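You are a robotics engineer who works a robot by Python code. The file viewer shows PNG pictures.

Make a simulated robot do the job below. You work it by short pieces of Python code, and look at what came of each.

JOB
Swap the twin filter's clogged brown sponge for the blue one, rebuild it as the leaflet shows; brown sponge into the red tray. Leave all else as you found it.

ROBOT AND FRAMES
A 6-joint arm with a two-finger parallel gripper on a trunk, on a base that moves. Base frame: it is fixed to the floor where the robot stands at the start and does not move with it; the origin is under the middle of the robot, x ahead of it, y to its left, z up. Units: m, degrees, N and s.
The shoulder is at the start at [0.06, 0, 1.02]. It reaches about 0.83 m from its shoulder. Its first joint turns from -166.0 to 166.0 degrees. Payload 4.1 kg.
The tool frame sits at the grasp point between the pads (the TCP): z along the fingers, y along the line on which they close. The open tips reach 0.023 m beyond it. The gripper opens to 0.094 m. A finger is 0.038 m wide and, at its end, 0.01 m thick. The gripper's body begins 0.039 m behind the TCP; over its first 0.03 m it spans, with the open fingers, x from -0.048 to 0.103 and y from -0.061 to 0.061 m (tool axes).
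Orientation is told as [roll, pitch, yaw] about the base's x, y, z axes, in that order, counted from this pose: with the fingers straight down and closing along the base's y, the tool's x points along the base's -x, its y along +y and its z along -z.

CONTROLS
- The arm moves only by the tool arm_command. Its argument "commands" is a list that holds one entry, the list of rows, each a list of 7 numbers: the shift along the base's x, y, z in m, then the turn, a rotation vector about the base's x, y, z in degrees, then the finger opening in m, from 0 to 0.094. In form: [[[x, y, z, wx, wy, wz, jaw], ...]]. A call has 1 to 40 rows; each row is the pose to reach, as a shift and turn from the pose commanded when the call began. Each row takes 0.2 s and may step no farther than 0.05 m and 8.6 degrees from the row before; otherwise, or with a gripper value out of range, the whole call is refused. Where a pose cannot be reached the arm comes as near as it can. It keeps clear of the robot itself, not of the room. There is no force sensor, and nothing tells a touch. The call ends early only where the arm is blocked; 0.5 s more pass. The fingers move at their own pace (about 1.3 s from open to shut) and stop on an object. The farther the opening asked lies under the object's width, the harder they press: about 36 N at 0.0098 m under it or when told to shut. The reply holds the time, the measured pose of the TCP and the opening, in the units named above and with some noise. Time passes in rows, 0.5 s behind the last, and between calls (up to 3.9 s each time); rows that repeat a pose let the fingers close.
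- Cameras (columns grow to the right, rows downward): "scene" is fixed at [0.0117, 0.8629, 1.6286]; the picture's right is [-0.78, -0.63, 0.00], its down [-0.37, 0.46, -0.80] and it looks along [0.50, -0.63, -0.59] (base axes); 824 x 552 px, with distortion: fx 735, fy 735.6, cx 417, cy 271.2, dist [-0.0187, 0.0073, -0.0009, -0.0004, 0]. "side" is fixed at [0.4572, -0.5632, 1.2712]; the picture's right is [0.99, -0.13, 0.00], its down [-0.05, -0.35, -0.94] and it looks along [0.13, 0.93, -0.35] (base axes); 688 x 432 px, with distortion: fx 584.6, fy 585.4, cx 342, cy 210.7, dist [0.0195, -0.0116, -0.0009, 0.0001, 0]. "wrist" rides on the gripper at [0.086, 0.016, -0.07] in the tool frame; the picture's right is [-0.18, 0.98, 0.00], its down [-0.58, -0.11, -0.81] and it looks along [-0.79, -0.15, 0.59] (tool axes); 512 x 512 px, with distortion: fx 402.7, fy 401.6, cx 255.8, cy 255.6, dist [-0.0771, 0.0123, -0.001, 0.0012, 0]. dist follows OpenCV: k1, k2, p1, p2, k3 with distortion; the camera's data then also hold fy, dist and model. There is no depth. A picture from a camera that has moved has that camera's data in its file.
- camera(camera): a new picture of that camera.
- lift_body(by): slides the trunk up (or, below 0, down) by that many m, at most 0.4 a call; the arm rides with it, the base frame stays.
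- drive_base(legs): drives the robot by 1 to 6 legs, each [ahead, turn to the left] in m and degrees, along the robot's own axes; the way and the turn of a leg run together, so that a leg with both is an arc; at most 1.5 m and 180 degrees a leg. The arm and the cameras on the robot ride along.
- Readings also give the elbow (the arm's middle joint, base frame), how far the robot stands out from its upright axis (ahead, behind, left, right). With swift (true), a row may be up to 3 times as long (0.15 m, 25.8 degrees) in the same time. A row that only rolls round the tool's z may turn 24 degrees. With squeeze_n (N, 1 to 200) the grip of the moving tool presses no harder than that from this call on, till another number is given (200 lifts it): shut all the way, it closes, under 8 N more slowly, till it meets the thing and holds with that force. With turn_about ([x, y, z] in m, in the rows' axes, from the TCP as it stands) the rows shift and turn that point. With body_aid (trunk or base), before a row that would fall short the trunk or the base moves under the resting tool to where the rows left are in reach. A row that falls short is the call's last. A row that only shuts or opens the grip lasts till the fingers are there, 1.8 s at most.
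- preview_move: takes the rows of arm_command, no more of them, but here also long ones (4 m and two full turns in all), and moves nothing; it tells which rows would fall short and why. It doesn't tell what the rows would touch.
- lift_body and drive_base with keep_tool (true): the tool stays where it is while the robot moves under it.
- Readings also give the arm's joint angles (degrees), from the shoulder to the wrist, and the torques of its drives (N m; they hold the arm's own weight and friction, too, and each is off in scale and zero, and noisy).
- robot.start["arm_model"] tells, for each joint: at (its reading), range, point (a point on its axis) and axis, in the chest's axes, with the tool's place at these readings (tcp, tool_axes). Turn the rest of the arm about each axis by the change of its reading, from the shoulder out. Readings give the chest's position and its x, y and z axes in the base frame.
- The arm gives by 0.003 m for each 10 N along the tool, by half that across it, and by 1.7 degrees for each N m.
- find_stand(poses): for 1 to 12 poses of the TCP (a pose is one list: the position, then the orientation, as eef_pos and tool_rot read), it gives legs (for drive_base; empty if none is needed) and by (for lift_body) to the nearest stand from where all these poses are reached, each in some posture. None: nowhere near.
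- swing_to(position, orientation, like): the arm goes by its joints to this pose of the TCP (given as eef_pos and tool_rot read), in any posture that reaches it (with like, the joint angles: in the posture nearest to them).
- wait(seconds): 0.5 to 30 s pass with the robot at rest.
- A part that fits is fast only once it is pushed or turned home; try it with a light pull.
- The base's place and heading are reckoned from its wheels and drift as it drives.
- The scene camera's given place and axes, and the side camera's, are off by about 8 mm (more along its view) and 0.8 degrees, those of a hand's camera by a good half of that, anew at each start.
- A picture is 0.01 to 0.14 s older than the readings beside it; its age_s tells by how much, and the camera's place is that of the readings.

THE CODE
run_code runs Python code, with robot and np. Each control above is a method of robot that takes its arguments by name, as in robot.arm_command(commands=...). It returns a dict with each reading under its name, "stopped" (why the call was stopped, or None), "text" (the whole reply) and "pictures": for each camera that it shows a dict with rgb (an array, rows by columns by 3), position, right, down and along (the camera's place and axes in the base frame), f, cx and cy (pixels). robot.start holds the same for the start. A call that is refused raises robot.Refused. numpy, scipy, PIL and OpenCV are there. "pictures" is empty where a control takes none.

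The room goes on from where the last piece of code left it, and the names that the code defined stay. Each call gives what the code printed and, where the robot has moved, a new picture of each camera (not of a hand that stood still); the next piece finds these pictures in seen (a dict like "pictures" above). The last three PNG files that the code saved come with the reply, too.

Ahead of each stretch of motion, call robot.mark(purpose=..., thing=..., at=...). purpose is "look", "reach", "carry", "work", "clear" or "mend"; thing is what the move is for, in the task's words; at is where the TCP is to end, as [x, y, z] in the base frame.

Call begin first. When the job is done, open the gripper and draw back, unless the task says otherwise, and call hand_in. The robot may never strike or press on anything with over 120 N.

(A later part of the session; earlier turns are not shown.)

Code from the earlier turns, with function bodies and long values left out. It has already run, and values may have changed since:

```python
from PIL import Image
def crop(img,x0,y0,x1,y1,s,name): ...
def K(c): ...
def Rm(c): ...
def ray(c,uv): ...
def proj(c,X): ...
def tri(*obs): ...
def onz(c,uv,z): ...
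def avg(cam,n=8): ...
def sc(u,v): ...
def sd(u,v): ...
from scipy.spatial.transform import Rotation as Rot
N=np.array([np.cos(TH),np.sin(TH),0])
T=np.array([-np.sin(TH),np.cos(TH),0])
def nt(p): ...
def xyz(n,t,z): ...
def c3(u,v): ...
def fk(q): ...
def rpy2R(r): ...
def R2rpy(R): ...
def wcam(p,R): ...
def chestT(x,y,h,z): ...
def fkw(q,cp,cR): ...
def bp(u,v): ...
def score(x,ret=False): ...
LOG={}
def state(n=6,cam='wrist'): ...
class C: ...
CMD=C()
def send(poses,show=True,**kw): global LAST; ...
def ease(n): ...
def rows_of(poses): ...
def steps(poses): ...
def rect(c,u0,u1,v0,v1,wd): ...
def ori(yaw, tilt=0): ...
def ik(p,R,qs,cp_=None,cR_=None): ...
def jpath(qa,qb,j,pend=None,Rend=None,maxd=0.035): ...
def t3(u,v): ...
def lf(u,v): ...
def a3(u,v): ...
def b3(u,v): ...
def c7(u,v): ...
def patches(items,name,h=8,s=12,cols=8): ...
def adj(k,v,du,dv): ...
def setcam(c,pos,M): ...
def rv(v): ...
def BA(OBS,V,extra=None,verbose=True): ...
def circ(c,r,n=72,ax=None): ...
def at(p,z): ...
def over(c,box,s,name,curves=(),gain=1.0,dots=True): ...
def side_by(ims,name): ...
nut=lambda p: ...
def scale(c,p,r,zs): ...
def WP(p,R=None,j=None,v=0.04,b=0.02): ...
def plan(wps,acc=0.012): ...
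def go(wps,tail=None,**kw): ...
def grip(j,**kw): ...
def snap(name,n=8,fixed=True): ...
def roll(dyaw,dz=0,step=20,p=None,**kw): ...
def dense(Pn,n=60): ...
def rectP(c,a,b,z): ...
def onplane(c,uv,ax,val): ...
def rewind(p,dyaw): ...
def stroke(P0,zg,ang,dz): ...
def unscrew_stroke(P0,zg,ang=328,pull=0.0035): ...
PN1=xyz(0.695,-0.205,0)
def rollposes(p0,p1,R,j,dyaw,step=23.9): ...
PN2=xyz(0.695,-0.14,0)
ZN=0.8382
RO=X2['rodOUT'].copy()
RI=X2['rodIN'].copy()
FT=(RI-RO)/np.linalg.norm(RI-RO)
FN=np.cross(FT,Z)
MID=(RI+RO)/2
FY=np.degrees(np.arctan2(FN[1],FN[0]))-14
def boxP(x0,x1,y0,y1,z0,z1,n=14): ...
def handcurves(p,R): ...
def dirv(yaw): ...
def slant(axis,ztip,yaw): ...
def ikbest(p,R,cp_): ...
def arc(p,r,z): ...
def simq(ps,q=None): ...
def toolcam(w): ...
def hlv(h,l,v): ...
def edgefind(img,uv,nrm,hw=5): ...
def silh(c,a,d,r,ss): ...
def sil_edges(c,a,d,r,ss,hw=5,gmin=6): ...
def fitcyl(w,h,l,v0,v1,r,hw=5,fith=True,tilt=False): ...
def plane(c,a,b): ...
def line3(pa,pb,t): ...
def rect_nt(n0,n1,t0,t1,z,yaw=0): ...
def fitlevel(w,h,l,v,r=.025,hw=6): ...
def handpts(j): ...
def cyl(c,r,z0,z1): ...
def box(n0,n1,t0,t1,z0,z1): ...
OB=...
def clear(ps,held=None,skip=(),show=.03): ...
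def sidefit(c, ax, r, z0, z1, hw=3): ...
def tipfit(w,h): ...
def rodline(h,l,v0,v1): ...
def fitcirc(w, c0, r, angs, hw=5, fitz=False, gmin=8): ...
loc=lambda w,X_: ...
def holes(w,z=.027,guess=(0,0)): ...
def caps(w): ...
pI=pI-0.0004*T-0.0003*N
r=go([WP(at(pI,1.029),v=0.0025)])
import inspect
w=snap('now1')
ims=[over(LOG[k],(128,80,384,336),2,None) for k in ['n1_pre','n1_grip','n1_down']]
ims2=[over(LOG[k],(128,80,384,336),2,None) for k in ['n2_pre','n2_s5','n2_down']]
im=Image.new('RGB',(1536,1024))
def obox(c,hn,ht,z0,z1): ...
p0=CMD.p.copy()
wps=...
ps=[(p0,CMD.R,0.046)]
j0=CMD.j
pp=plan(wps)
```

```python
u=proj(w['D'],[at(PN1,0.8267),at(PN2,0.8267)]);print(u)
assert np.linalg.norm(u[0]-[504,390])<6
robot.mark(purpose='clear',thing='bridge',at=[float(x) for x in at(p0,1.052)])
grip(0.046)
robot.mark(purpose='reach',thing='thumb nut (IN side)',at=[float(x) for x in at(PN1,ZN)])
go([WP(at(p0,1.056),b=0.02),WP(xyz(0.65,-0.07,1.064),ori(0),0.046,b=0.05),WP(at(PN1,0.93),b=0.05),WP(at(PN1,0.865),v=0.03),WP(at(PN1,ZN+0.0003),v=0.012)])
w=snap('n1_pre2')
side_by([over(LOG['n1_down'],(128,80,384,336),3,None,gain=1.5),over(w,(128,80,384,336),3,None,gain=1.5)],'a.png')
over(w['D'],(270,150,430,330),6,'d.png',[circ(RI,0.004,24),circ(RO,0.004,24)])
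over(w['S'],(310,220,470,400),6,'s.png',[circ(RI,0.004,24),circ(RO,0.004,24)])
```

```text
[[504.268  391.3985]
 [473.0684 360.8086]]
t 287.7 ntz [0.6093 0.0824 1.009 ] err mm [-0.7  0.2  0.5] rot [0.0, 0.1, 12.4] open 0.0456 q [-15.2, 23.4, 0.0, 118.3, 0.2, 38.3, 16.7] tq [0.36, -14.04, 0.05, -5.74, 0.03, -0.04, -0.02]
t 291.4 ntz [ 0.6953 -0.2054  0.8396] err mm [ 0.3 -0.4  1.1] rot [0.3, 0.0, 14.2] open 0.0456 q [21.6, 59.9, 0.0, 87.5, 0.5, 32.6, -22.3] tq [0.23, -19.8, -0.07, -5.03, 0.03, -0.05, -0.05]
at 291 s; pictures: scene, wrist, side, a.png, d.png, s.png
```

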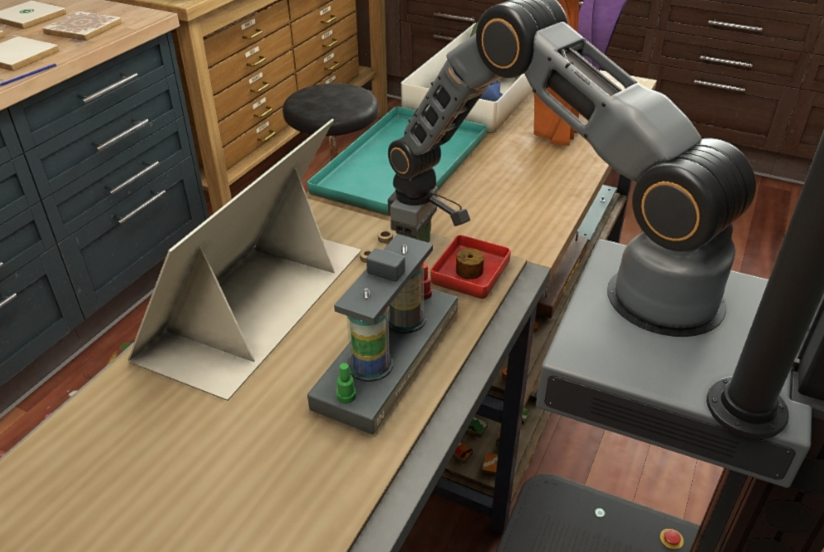

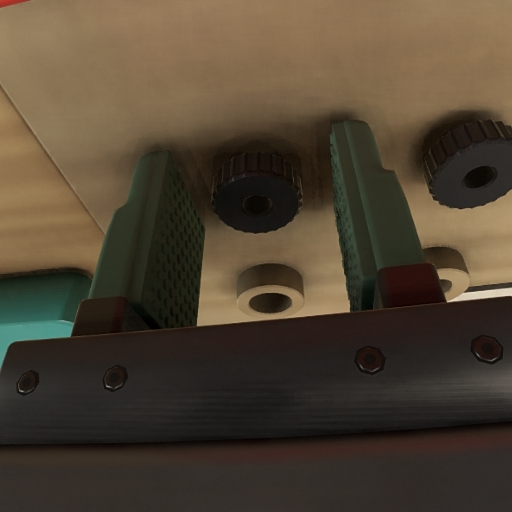

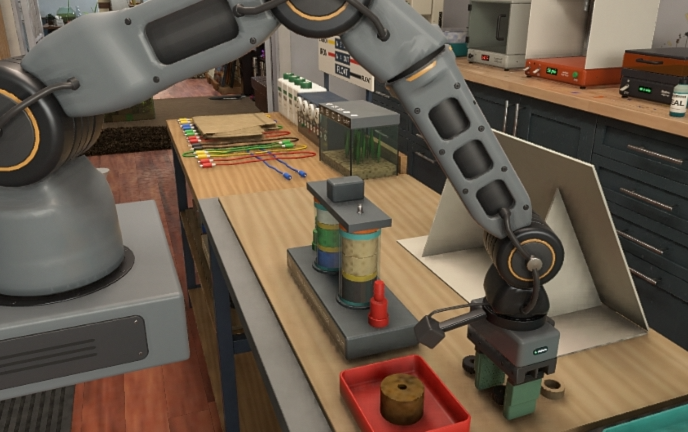

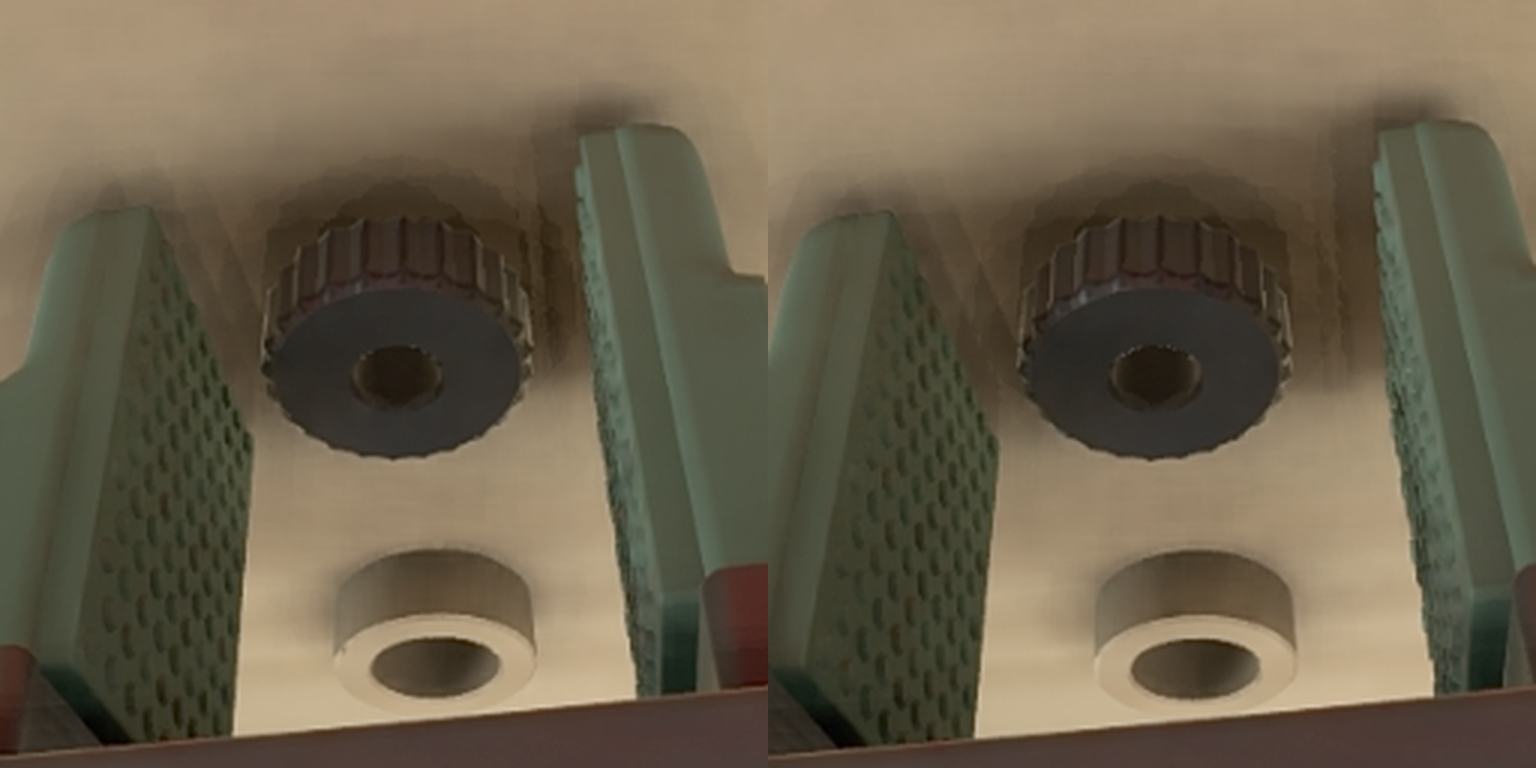

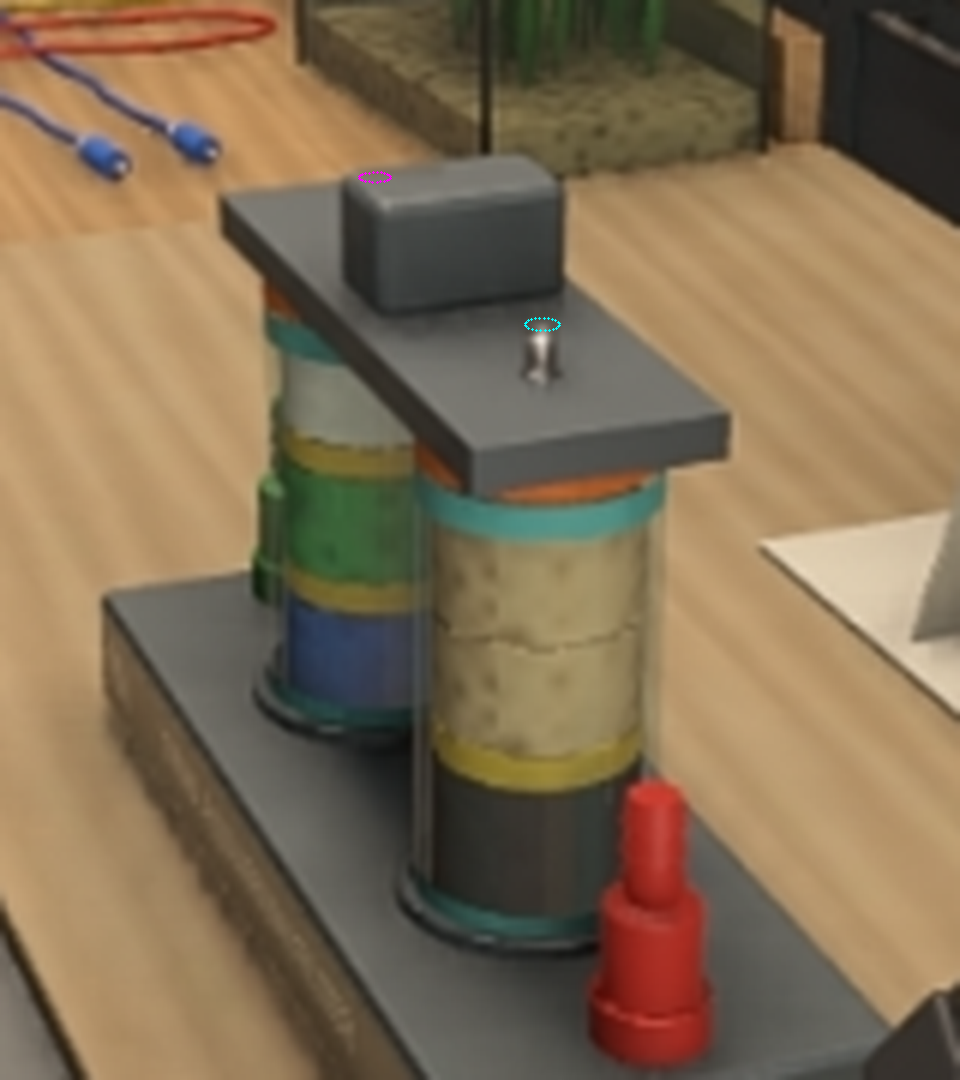

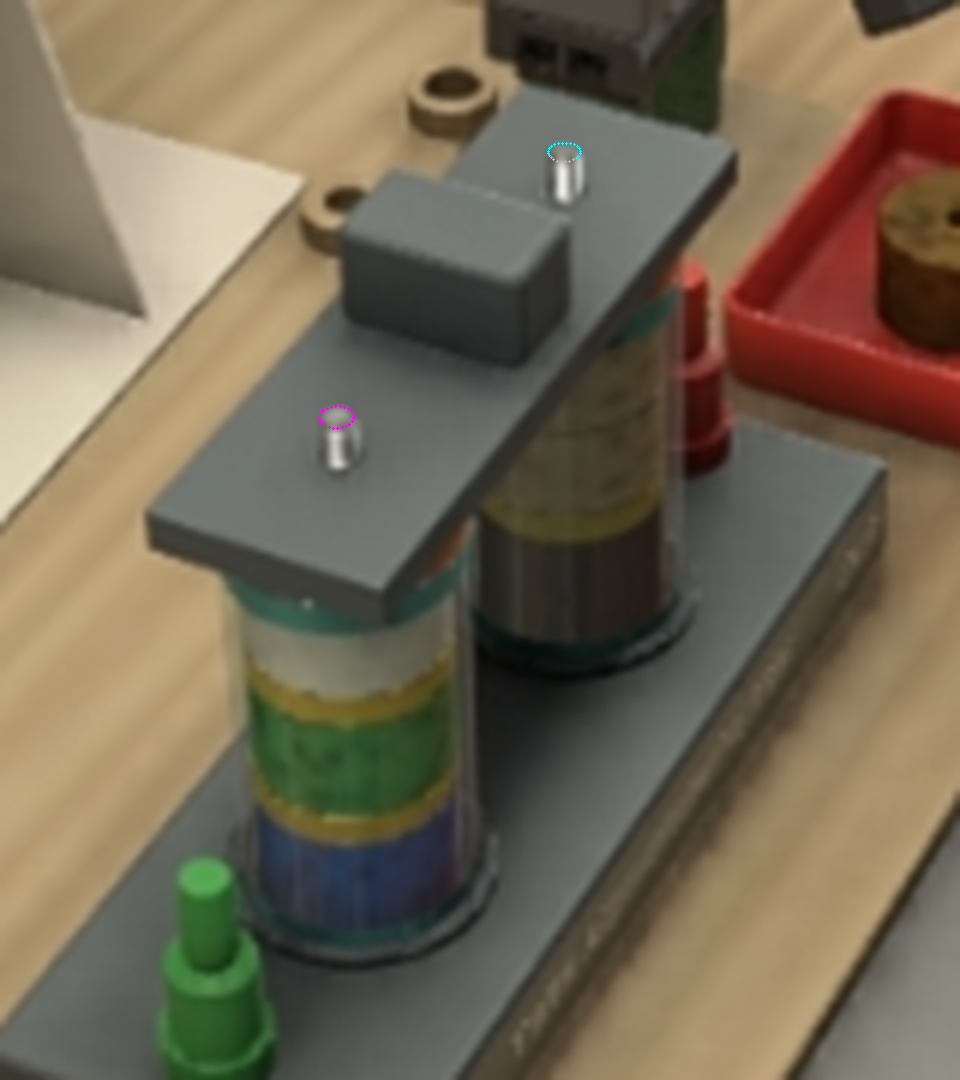

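```python
ims=[]
for k,z in [('n1_pre',0.0116),('n1_grip',0.0116),('n1_s4',0.0116),('n1_down',0.0125),('n1_pre2',0.0125),('n2_pre',0.0116),('n2_s5',0.0116),('n2_down',0.012)]:
    W=LOG[k]
    print(k,fitcirc(W,(0,0,z),0.00475,np.arange(0,360,10),hw=4,gmin=2),fitcirc(W,(0,0,z),0.0133,np.arange(120,241,4),hw=6,gmin=4))
    ims.append(over(toolcam(W),(196,136,324,248),3,None,[circ([0,0,z],0.00475,24),circ([0,0,z],0.0135,48)],gain=2))
im=Image.new('RGB',(384*4,336*2))
for i,a in enumerate(ims): im.paste(a,(384*(i%4),336*(i//4)))
im.save('a.png')
```

```text
n1_pre [-1.11 -0.18 11.6  36.    0.15] [-0.38  0.47 11.6  31.    0.25]
n1_grip [-0.96 -0.24 11.6  36.    0.23] [-0.63  0.09 11.6  31.    0.22]
n1_s4 [-0.27  0.18 11.6  36.    0.22] [ 0.55  0.2  11.6  31.    0.18]
n1_down [-0.01  0.23 12.5  36.    0.22] [ 1.09  0.16 12.5  31.    0.1 ]
n1_pre2 [ 0.22 -0.73 12.5  36.    0.21] [ 1.18 -0.86 12.5  31.    0.13]
n2_pre [ 0.26  0.3  11.6  36.    0.14] [ 0.22 -0.93 11.6  31.    0.2 ]
n2_s5 [-0.03  0.23 11.6  36.    0.17] [ 0.76  0.09 11.6  31.    0.19]
n2_down [ 0.38  0.1  12.   36.    0.15] [ 1.33 -0.1  12.   31.    0.1 ]
at 291 s; pictures: a.png
```

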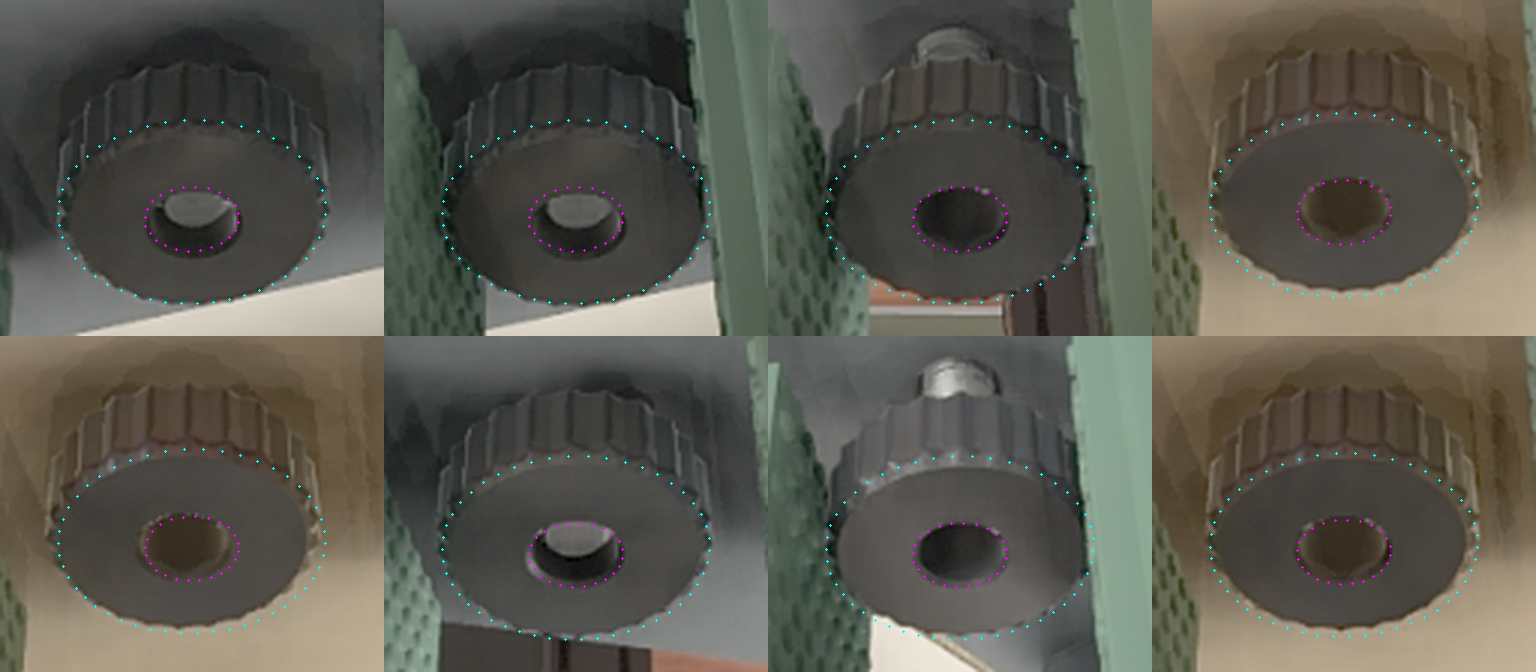

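```python
held=np.r_[circ([0,0,0.0275],0.008,12),circ([0,0,0.02],0.0135,12)]
wps=[WP(at(PN1,0.90),ori(8),b=0.03),WP(xyz(0.665,-0.15,1.0),ori(60),b=0.04),WP(xyz(0.635,-0.04,1.068),ori(105),b=0.04),WP(at(RI,1.068),ori(175),b=0.025),WP(at(RI,1.029),ori(190),v=0.015)]
j0=CMD.j;CMD.j=0.0266;pp=plan(wps);clear(pp,held,skip=('nut1',),show=0.05);CMD.j=j0
print([tuple(nt(p)) for p,_,_ in pp][-12:])
```

```text
rows 29 min [ -23.   17.    0.   88.    0.   33. -167.] max [ 22.  60.   0. 115.   0.  49. -22.] step [2.8 4.5 0.  2.5 0.5 2.1 6.9]
{'table': (0.01, 0), 'rodO': (0.044, 19), 'rodI': (0.006, 28), 'nut2': (0.024, 0), 'bridge': (0.017, 28), 'handle': (0.011, 28)}
[(np.float64(0.6297762922849793), np.float64(-0.0018322184445392251), np.float64(1.0679926261401183)), (np.float64(0.6271667342726626), np.float64(0.017217151436912687), np.float64(1.068)), (np.float64(0.624558476792068), np.float64(0.0362688558534774), np.float64(1.068)), (np.float64(0.6219502193114735), np.float64(0.05532056027004222), np.float64(1.068)), (np.float64(0.6193419618308789), np.float64(0.07437226468660699), np.float64(1.068)), (np.float64(0.6167337043502843), np.float64(0.09342396910317179), np.float64(1.068)), (np.float64(0.6141254468696897), np.float64(0.11247567351973654), np.float64(1.068)), (np.float64(0.6116691339802578), np.float64(0.13041751686619618), np.float64(1.0668797862910508)), (np.float64(0.610374744322243), np.float64(0.13987223111424332), np.float64(1.0574091383134834)), (np.float64(0.6102187604234456), np.float64(0.1410115968232436), np.float64(1.0433818550268088)), (np.float64(0.6102187604234456), np.float64(0.1410115968232436), np.float64(1.0334073314870136)), (np.float64(0.6102187604234456), np.float64(0.1410115968232436), np.float64(1.029))]
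at 291 s; pictures: none, as the robot has not moved
```

```python
robot.mark(purpose='reach',thing='thumb nut (IN side)',at=[float(x) for x in CMD.p])
r=grip(0.0,squeeze_n=22)
assert 0.024<r['opening']<0.029
robot.mark(purpose='carry',thing='thumb nut (IN side)',at=[float(x) for x in at(RI,1.029)])
go(wps)
w=snap('n1_above')
print(fitcirc(w,(0,0,0.0125),0.00475,np.arange(0,360,10),hw=4,gmin=2))
a=over(w,(176,80,344,256),5,None,[circ(RI,0.004,24),circ(at(RI,0.984),0.004,24),circ(at(RI,CMD.p[2]-0.0125),0.00475,24)],gain=1.7)
b=over(w,(176,80,344,256),5,None,gain=1.7)
side_by([a,b],'a.png')
line=np.array([at(RI,z) for z in np.linspace(0.984,1.06,20)])
side_by([over(w['D'],(305,140,365,200),12,None,[line],gain=1.5),over(w['S'],(336,255,396,315),12,None,[line],gain=1.5)],'d.png')
```

```text
t 292.6 ntz [ 0.6952 -0.2054  0.8394] err mm [ 0.2 -0.4  0.9] rot [0.2, 0.0, 14.2] open 0.0271 q [21.6, 59.9, 0.0, 87.5, 0.5, 32.6, -22.3] tq [0.18, -19.43, -0.06, -5.35, 0.04, 0.04, -0.04]
t 298.9 ntz [0.6099 0.1419 1.0283] err mm [-0.3  0.8 -0.7] rot [0.0, 0.1, -156.0] open 0.0271 q [-23.2, 23.4, 0.0, 113.7, -0.1, 42.8, -166.7] tq [-0.27, -13.7, -0.19, -6.29, -0.05, 0.04, -0.02]
[-0.12  0.05 12.5  36.    0.17]
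at 299 s; pictures: scene, wrist, side, a.png, d.png
```

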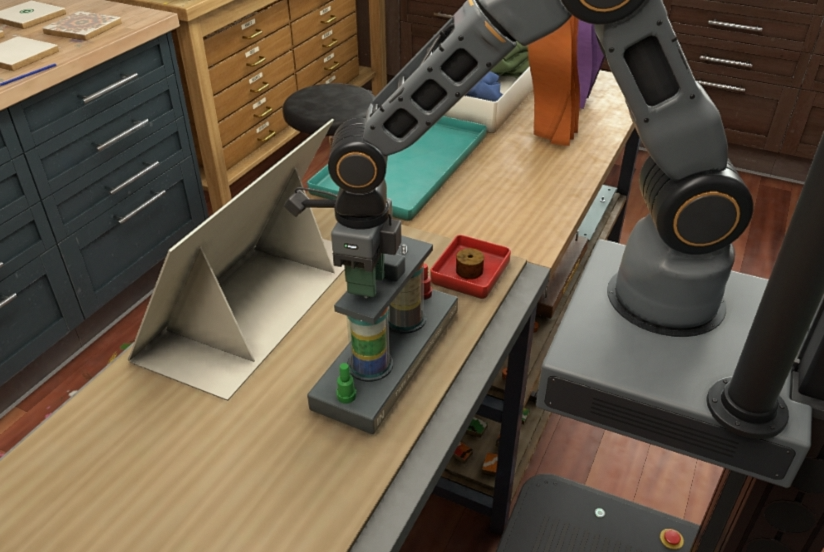

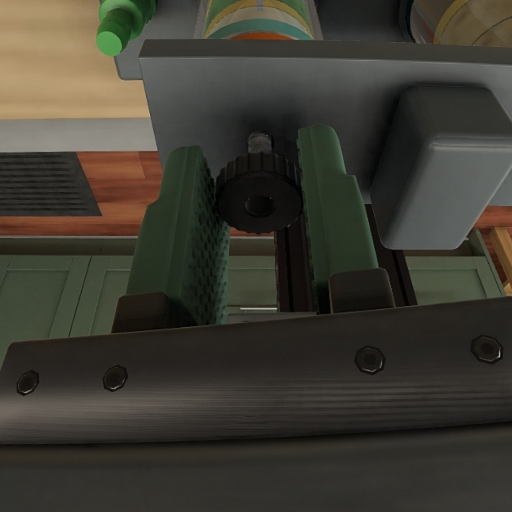

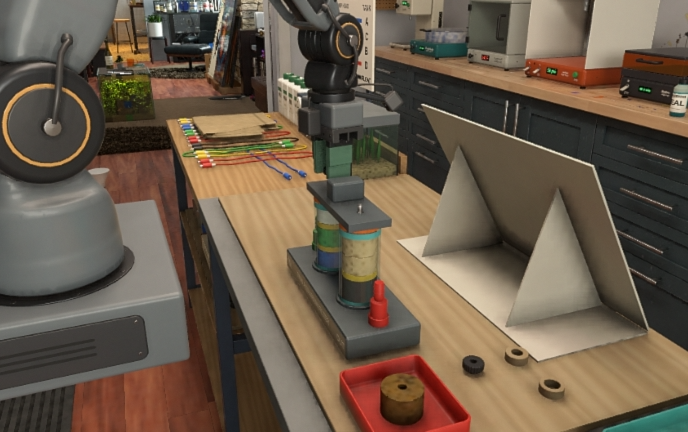

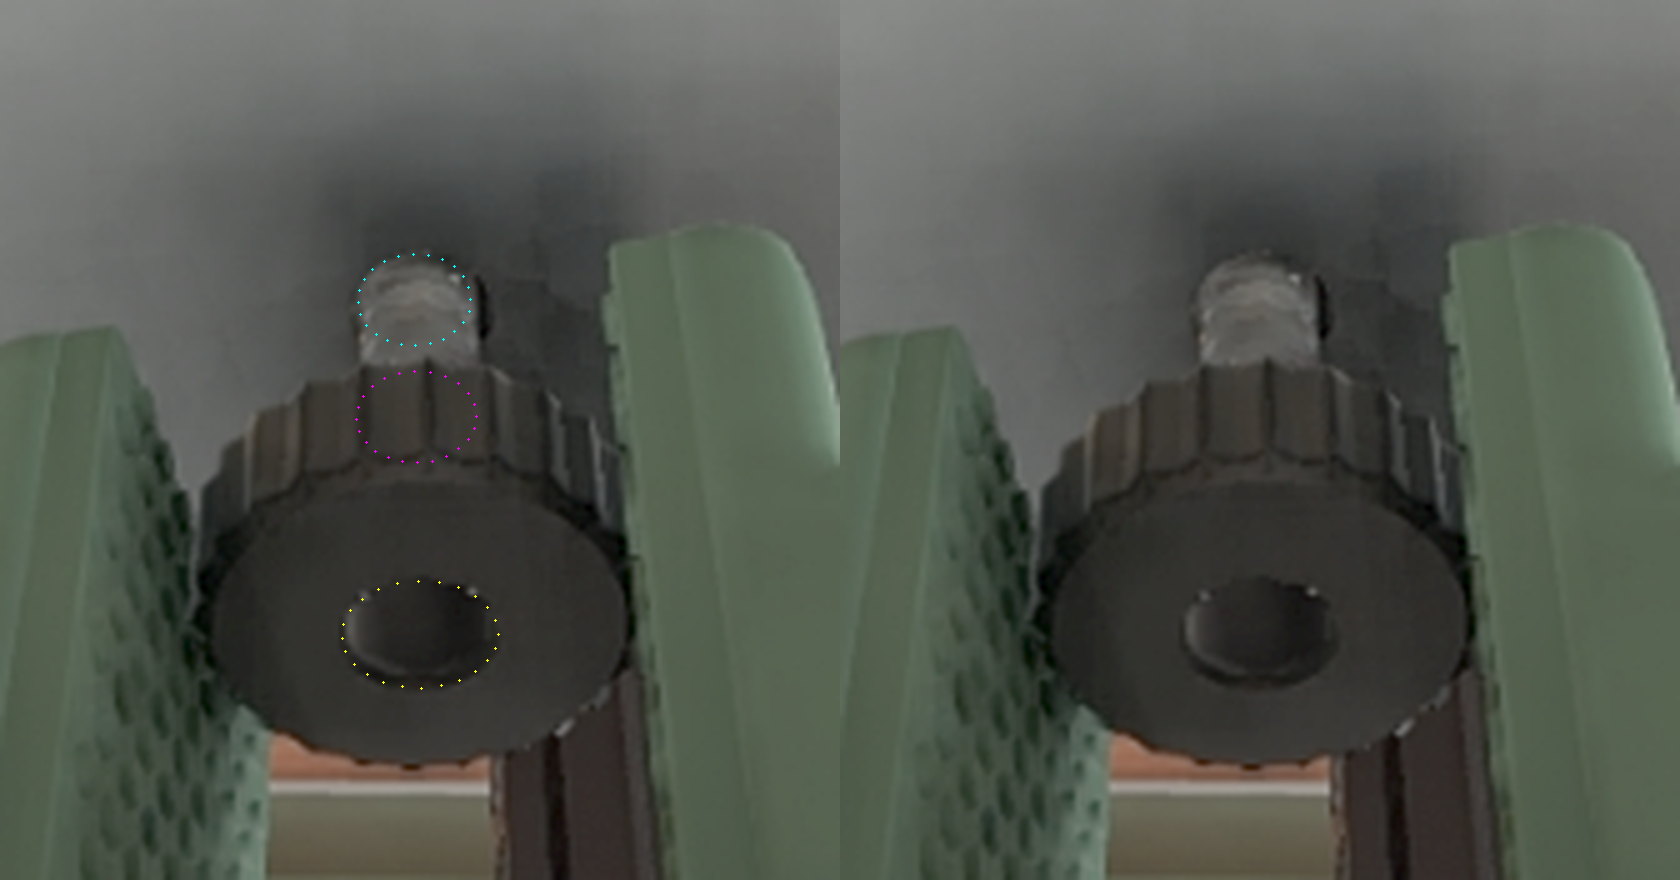

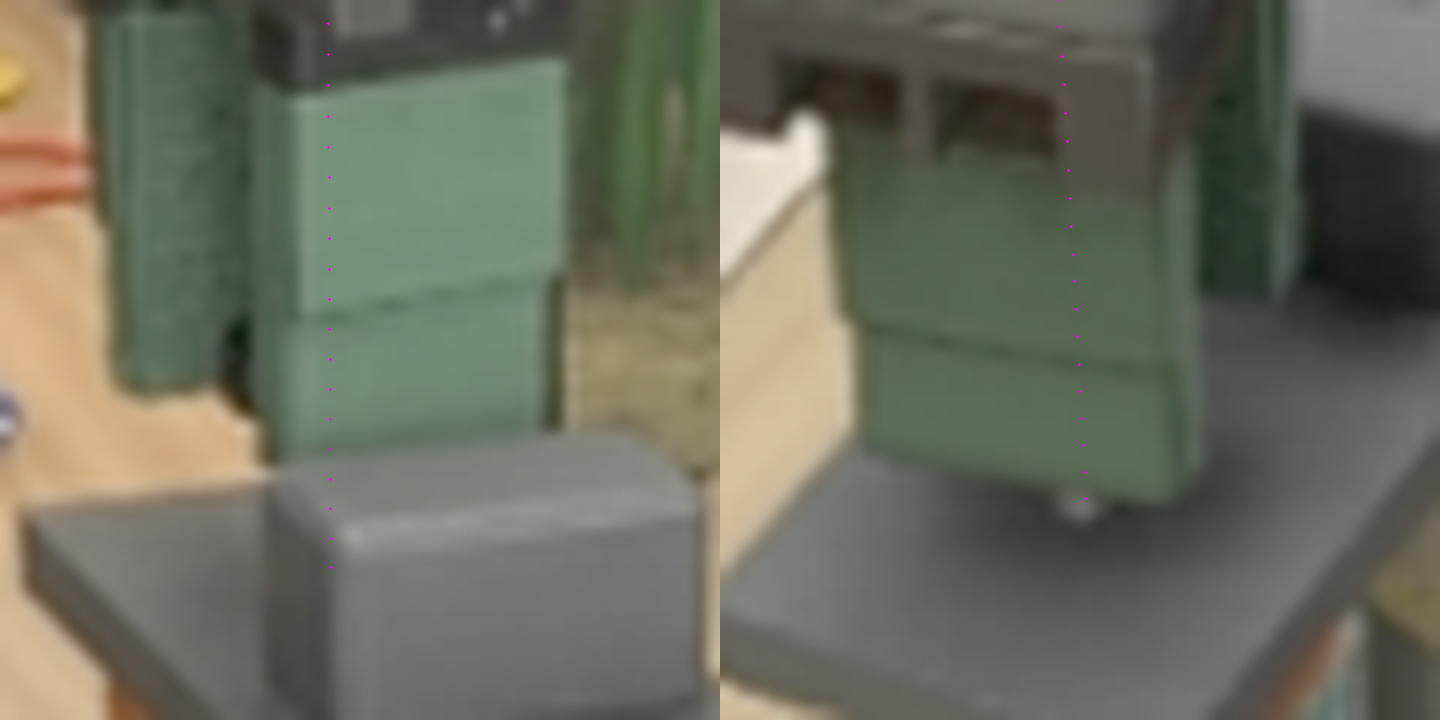

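```python
PI_=RI-0.0004*T
robot.mark(purpose='carry',thing='thumb nut (IN side)',at=[float(x) for x in at(PI_,1.016)])
go([WP(at(PI_,1.026),v=0.003,b=0.001),WP(at(PI_,1.016),v=0.003)])
def nutshot(name,P,prev=None):
    w=snap(name)
    print('hole',fitcirc(w,(0,0,0.0125),0.00475,np.arange(0,360,10),hw=4,gmin=2))
    cv=[circ(at(P,0.984),0.004,24),circ(at(P,CMD.p[2]-0.0125),0.00475,24)]
    ims=[over(LOG[k],(186,100,334,256),5,None,gain=1.7) for k in ([prev] if prev else [])]+[over(w,(186,100,334,256),5,None,cv,gain=1.7)]
    side_by(ims,'a.png');return w
w=nutshot('n1_on',RI,'n1_s4')
```

```text
t 300.1 ntz [0.6092 0.1403 1.0166] err mm [-1.  -0.3  0.6] rot [0.0, 0.0, -156.0] open 0.0271 q [-23.1, 24.9, 0.0, 113.9, -0.2, 41.3, -166.8] tq [1.86, -13.6, 0.07, -6.62, -0.22, -0.23, -0.06]
hole [ 0.25  0.3  12.5  36.    0.24]
at 300 s; pictures: scene, wrist, side, a.png
```

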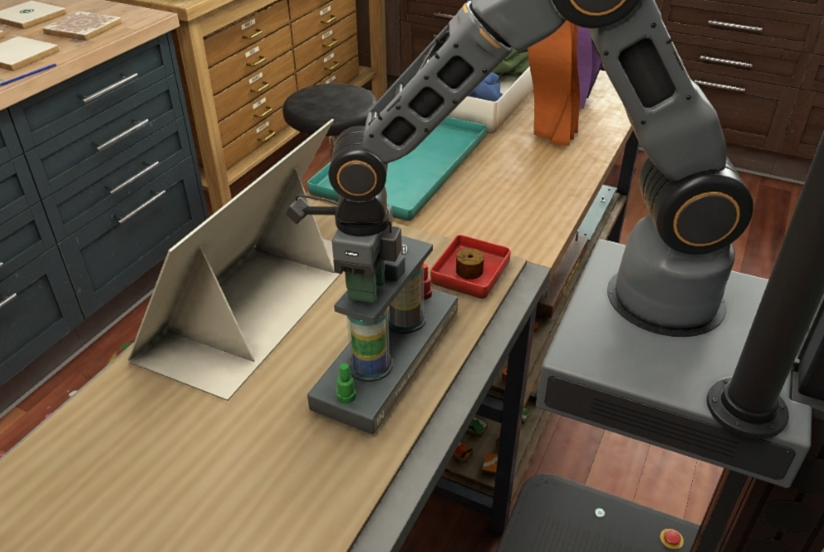

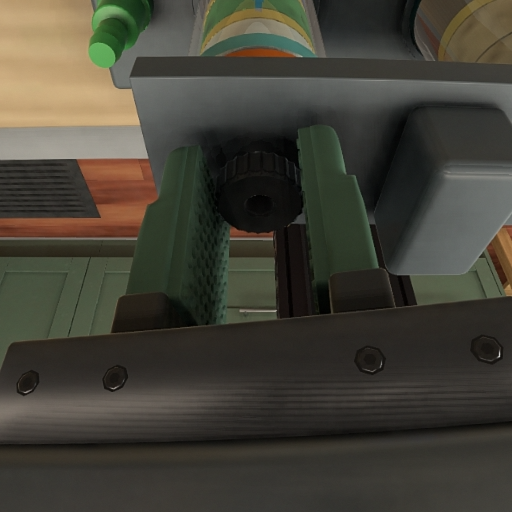

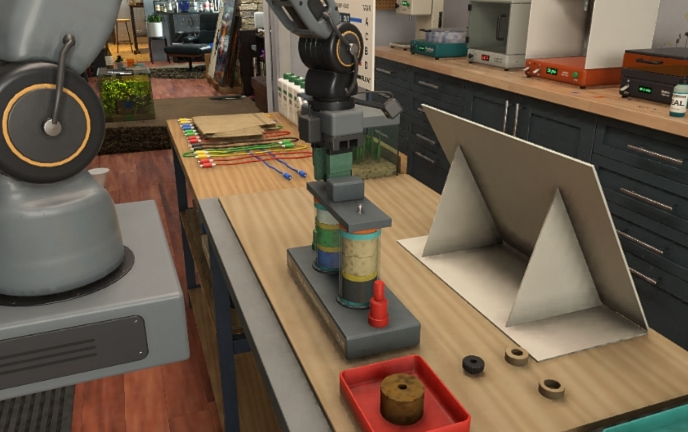

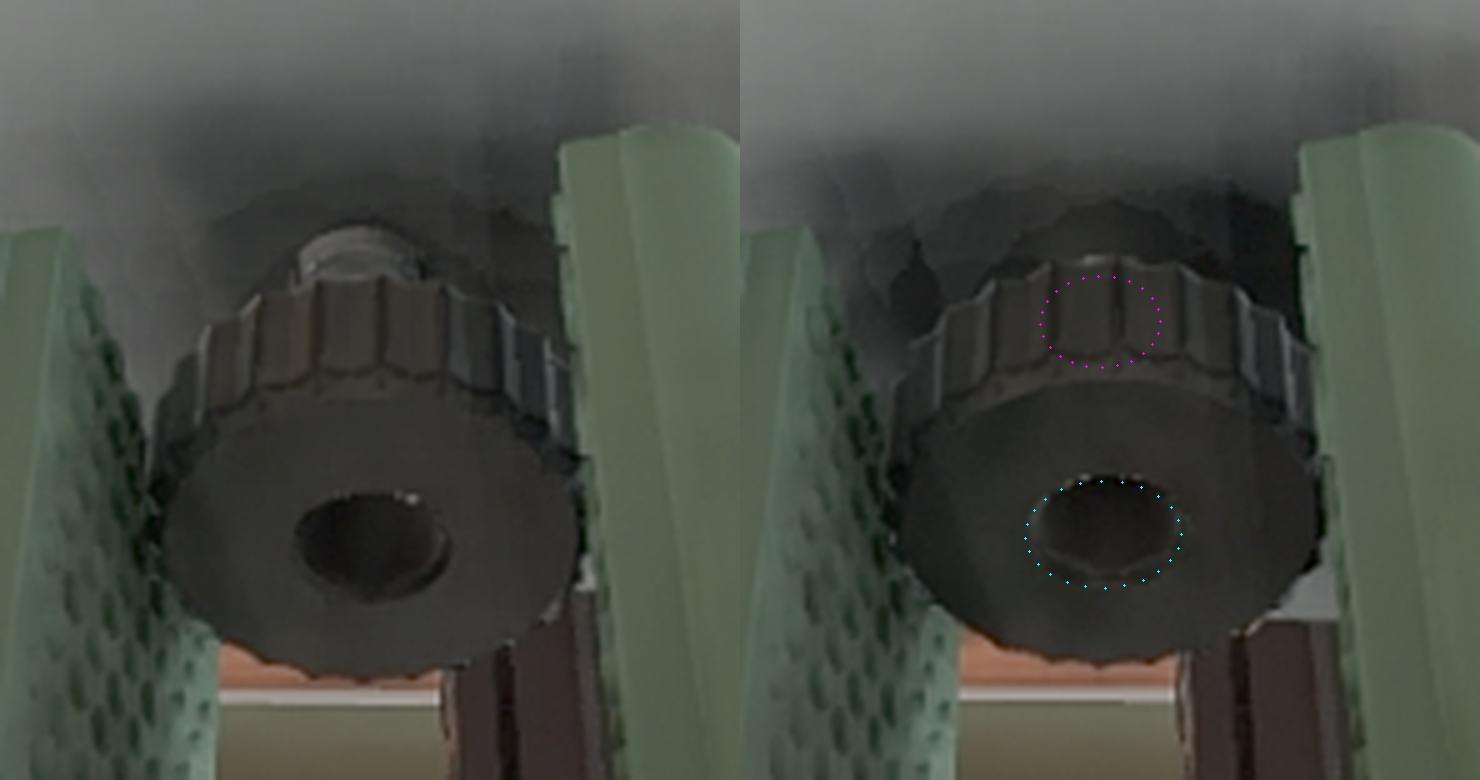

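```python
PI_=RI.copy()
robot.mark(purpose='work',thing='thumb nut (IN side)',at=[float(x) for x in at(PI_,1.0138)])
send(rollposes(CMD.p,at(PI_,1.0138),CMD.R,0.0,-334))
w=nutshot('n1_c1',RI,'n1_on')
```

```text
t 303.4 ntz [0.6101 0.1396 1.0158] err mm [-0.1 -1.5  2. ] rot [0.3, -0.1, -130.2] open 0.0271 q [-23.1, 25.0, 0.0, 113.9, -0.4, 41.1, 167.7] tq [-0.06, -12.87, -0.02, -5.46, 0.08, -0.06, 0.03]
hole [ 0.28  0.31 12.5  36.    0.12]
at 303 s; pictures: scene, wrist, side, a.png
```

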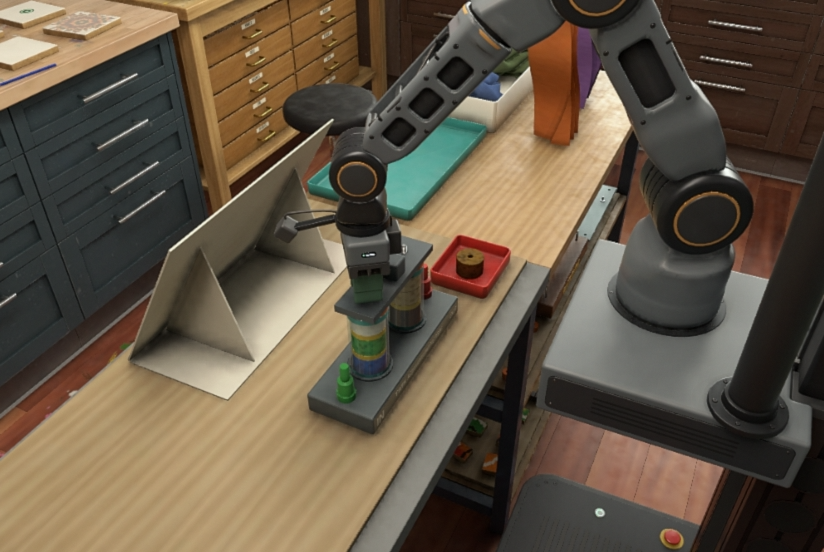

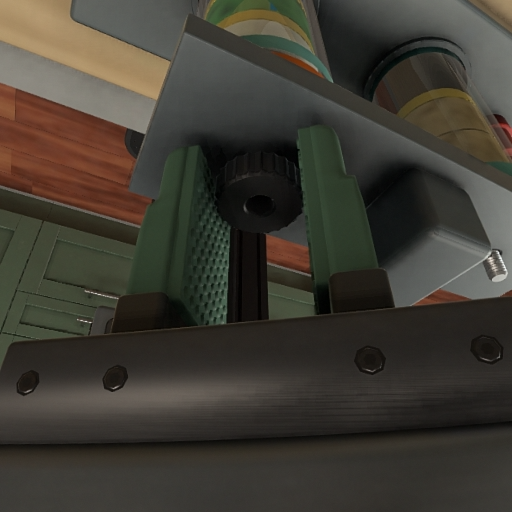

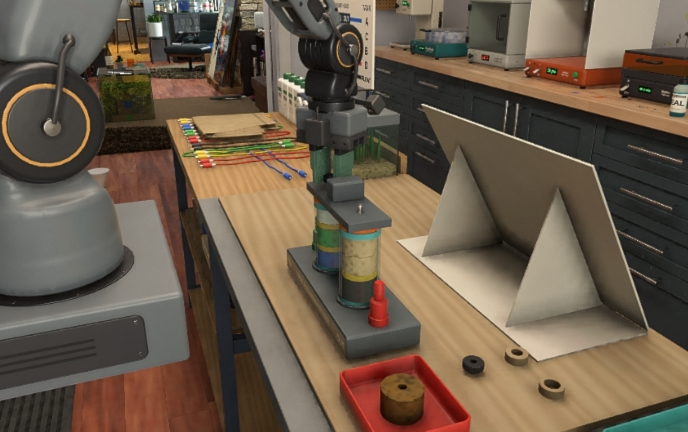

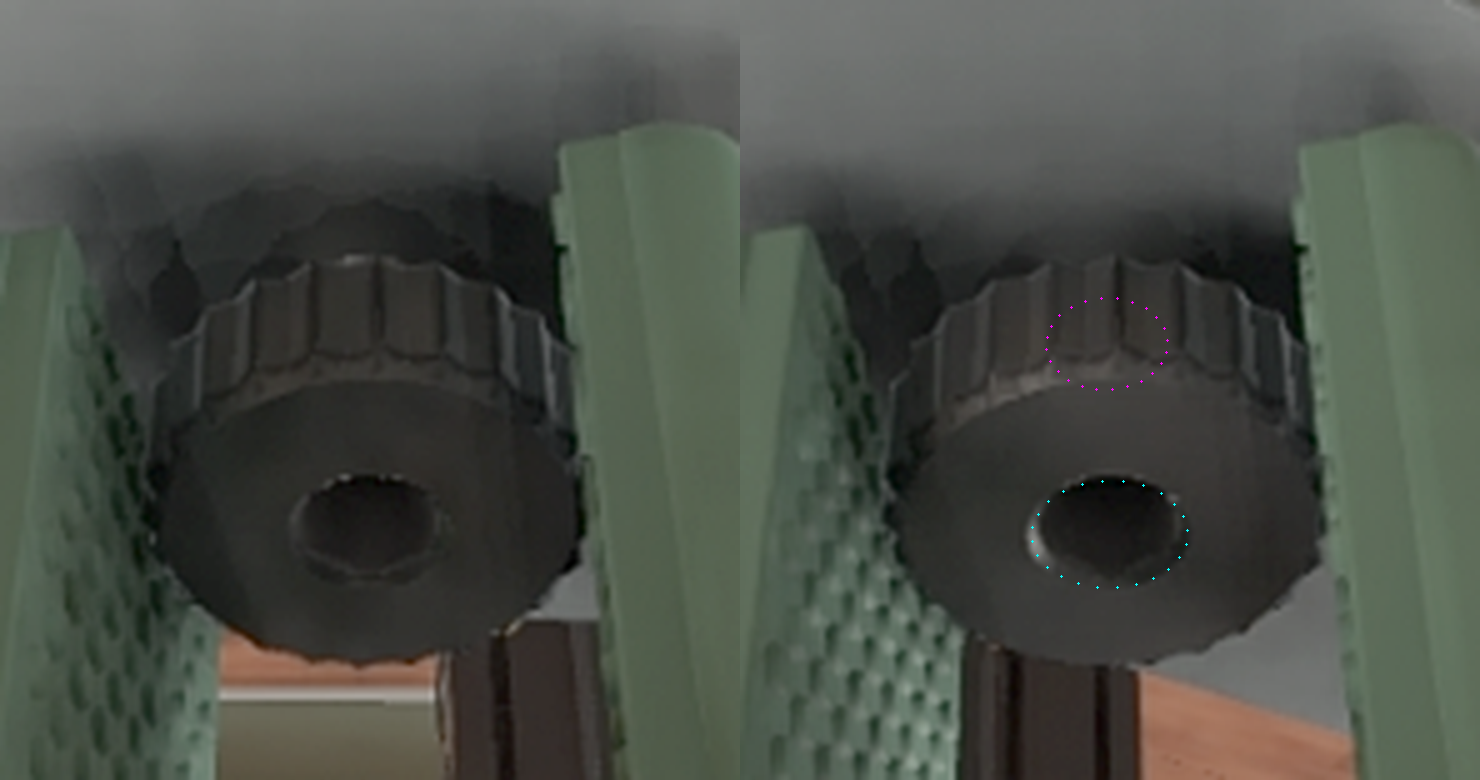

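```python
def stroke(P,z0,z1,ang=334,back=334,sq=22):
    ps=rollposes(CMD.p,at(P,z0),CMD.R,0.036,back)
    ps=[(CMD.p,CMD.R,0.036)]+[(at(P,z0),R,j) for p,R,j in ps] if abs(CMD.p[2]-z0)<1e-6 else [(at(P,z0),CMD.R,0.036)]+[(at(P,z0),R,j) for p,R,j in ps]
    R=ps[-1][1];ps.append((at(P,z0),R,0.0))
    ps+=rollposes(at(P,z0),at(P,z1),R,0.0,-ang)
    return ps
ps=stroke(PI_,1.0146,1.0128)
rr=np.array(rows_of(ps));print(rr[[0,1,2,13,14,15,16,17,-1]].round(4),len(rr))
```

```text
[[  0.       0.       0.0008   0.       0.       0.       0.036 ]
 [  0.       0.       0.0008   0.       0.      23.8571   0.036 ]
 [  0.       0.       0.0008   0.       0.      47.7143   0.036 ]
 [  0.       0.       0.0008   0.       0.     310.1429   0.036 ]
 [  0.       0.       0.0008   0.       0.     334.       0.036 ]
 [  0.       0.       0.0008   0.       0.     334.       0.    ]
 [  0.       0.       0.0007   0.       0.     310.1429   0.    ]
 [  0.       0.       0.0005   0.       0.     286.2857   0.    ]
 [  0.       0.      -0.001    0.       0.       0.       0.    ]] 30
at 303 s; pictures: none, as the robot has not moved
```

```python
def stroke(P,z0,z1,ang=334,back=334):
    ps=[(CMD.p,CMD.R,0.036)]+rollposes(CMD.p,at(P,z0),CMD.R,0.036,back)
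    R=ps[-1][1];ps.append((at(P,z0),R,0.0))
    return ps+rollposes(at(P,z0),at(P,z1),R,0.0,-ang)
robot.mark(purpose='work',thing='thumb nut (IN side)',at=[float(x) for x in at(PI_,1.0116)])
send(stroke(PI_,1.0145,1.0130))
w=snap('n1_c2')
send(stroke(PI_,1.0130,1.0116))
w=nutshot('n1_c3',RI,'n1_c2')
```

```text
t 311.4 ntz [0.6093 0.1407 1.0148] err mm [-0.9 -0.3  1.8] rot [0.4, -0.1, -130.1] open 0.0271 q [-23.3, 25.2, 0.0, 113.9, -0.7, 40.9, 168.0] tq [-1.44, -14.7, -0.18, -6.77, 0.38, -0.53, 0.02]
t 319.5 ntz [0.6099 0.1408 1.0122] err mm [-0.3 -0.2  0.6] rot [0.3, -0.1, -130.0] open 0.0273 q [-23.3, 25.5, 0.0, 113.9, -0.6, 40.7, 167.7] tq [-0.97, -13.82, 0.01, -6.42, 0.47, 0.01, 0.01]
hole [-1.09  0.16 12.5  36.    0.14]
at 319 s; pictures: scene, wrist, side, a.png
```

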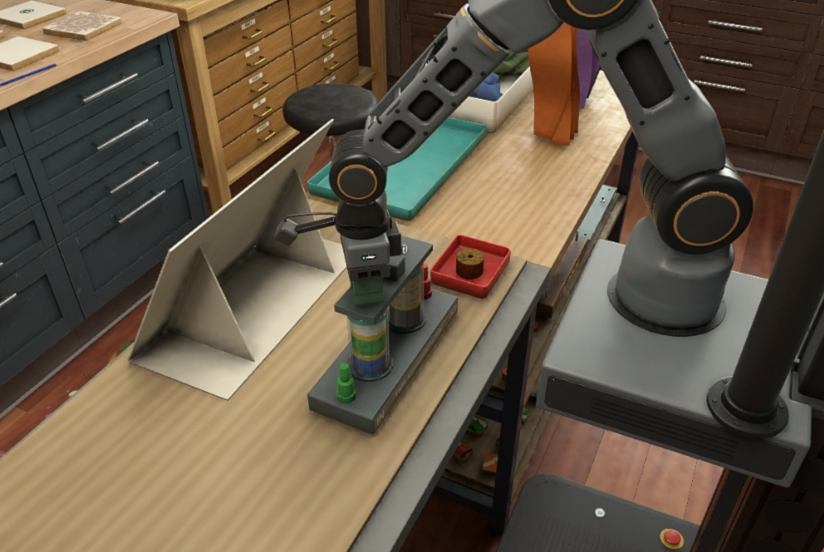

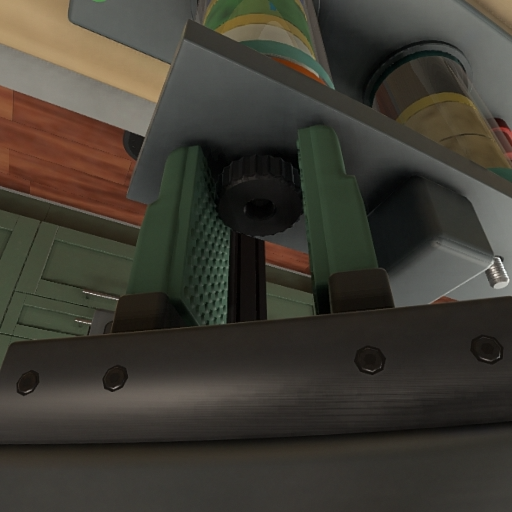

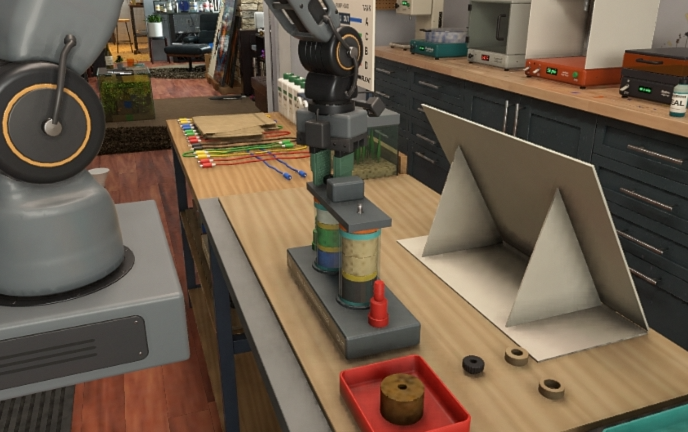

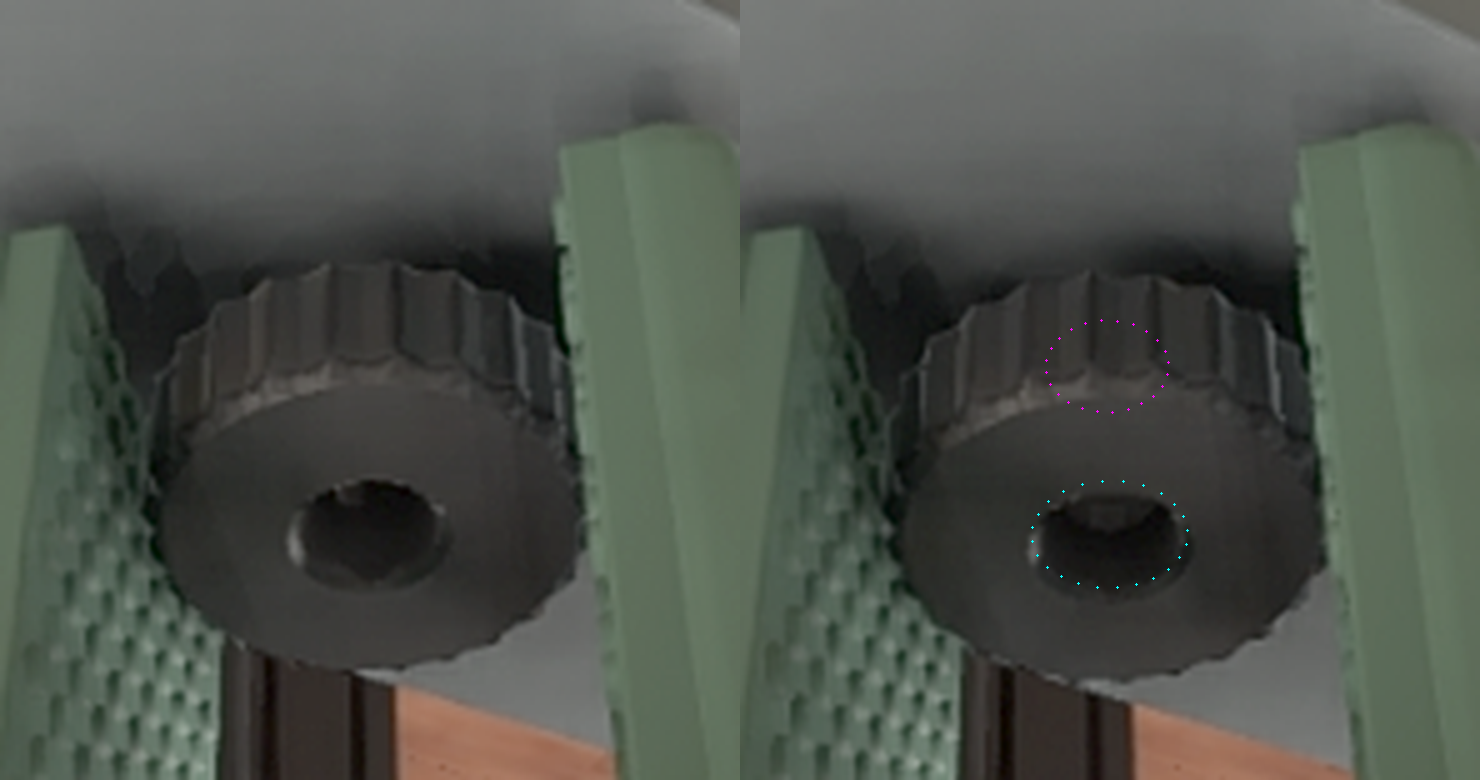

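```python
robot.mark(purpose='work',thing='thumb nut (IN side)',at=[float(x) for x in at(PI_,1.0106)])
send(stroke(PI_,1.0119,1.0106))
w=nutshot('n1_c4',RI,'n1_grip')
ims=[over(LOG[k],(236,186,286,230),10,None,gain=2.0) for k in ['n1_c3','n1_c4','n1_grip']];side_by(ims,'b.png')
```

```text
t 327.3 ntz [0.6089 0.1404 1.0118] err mm [-1.3 -0.7  1.2] rot [0.0, 0.0, -130.0] open 0.0266 q [-23.1, 25.6, 0.0, 114.0, -0.1, 40.4, 167.2] tq [0.45, -13.7, 0.05, -6.13, 0.18, -0.02, -0.07]
hole [-0.94  0.21 12.5  36.    0.29]
at 327 s; pictures: scene, wrist, side, a.png, b.png
```

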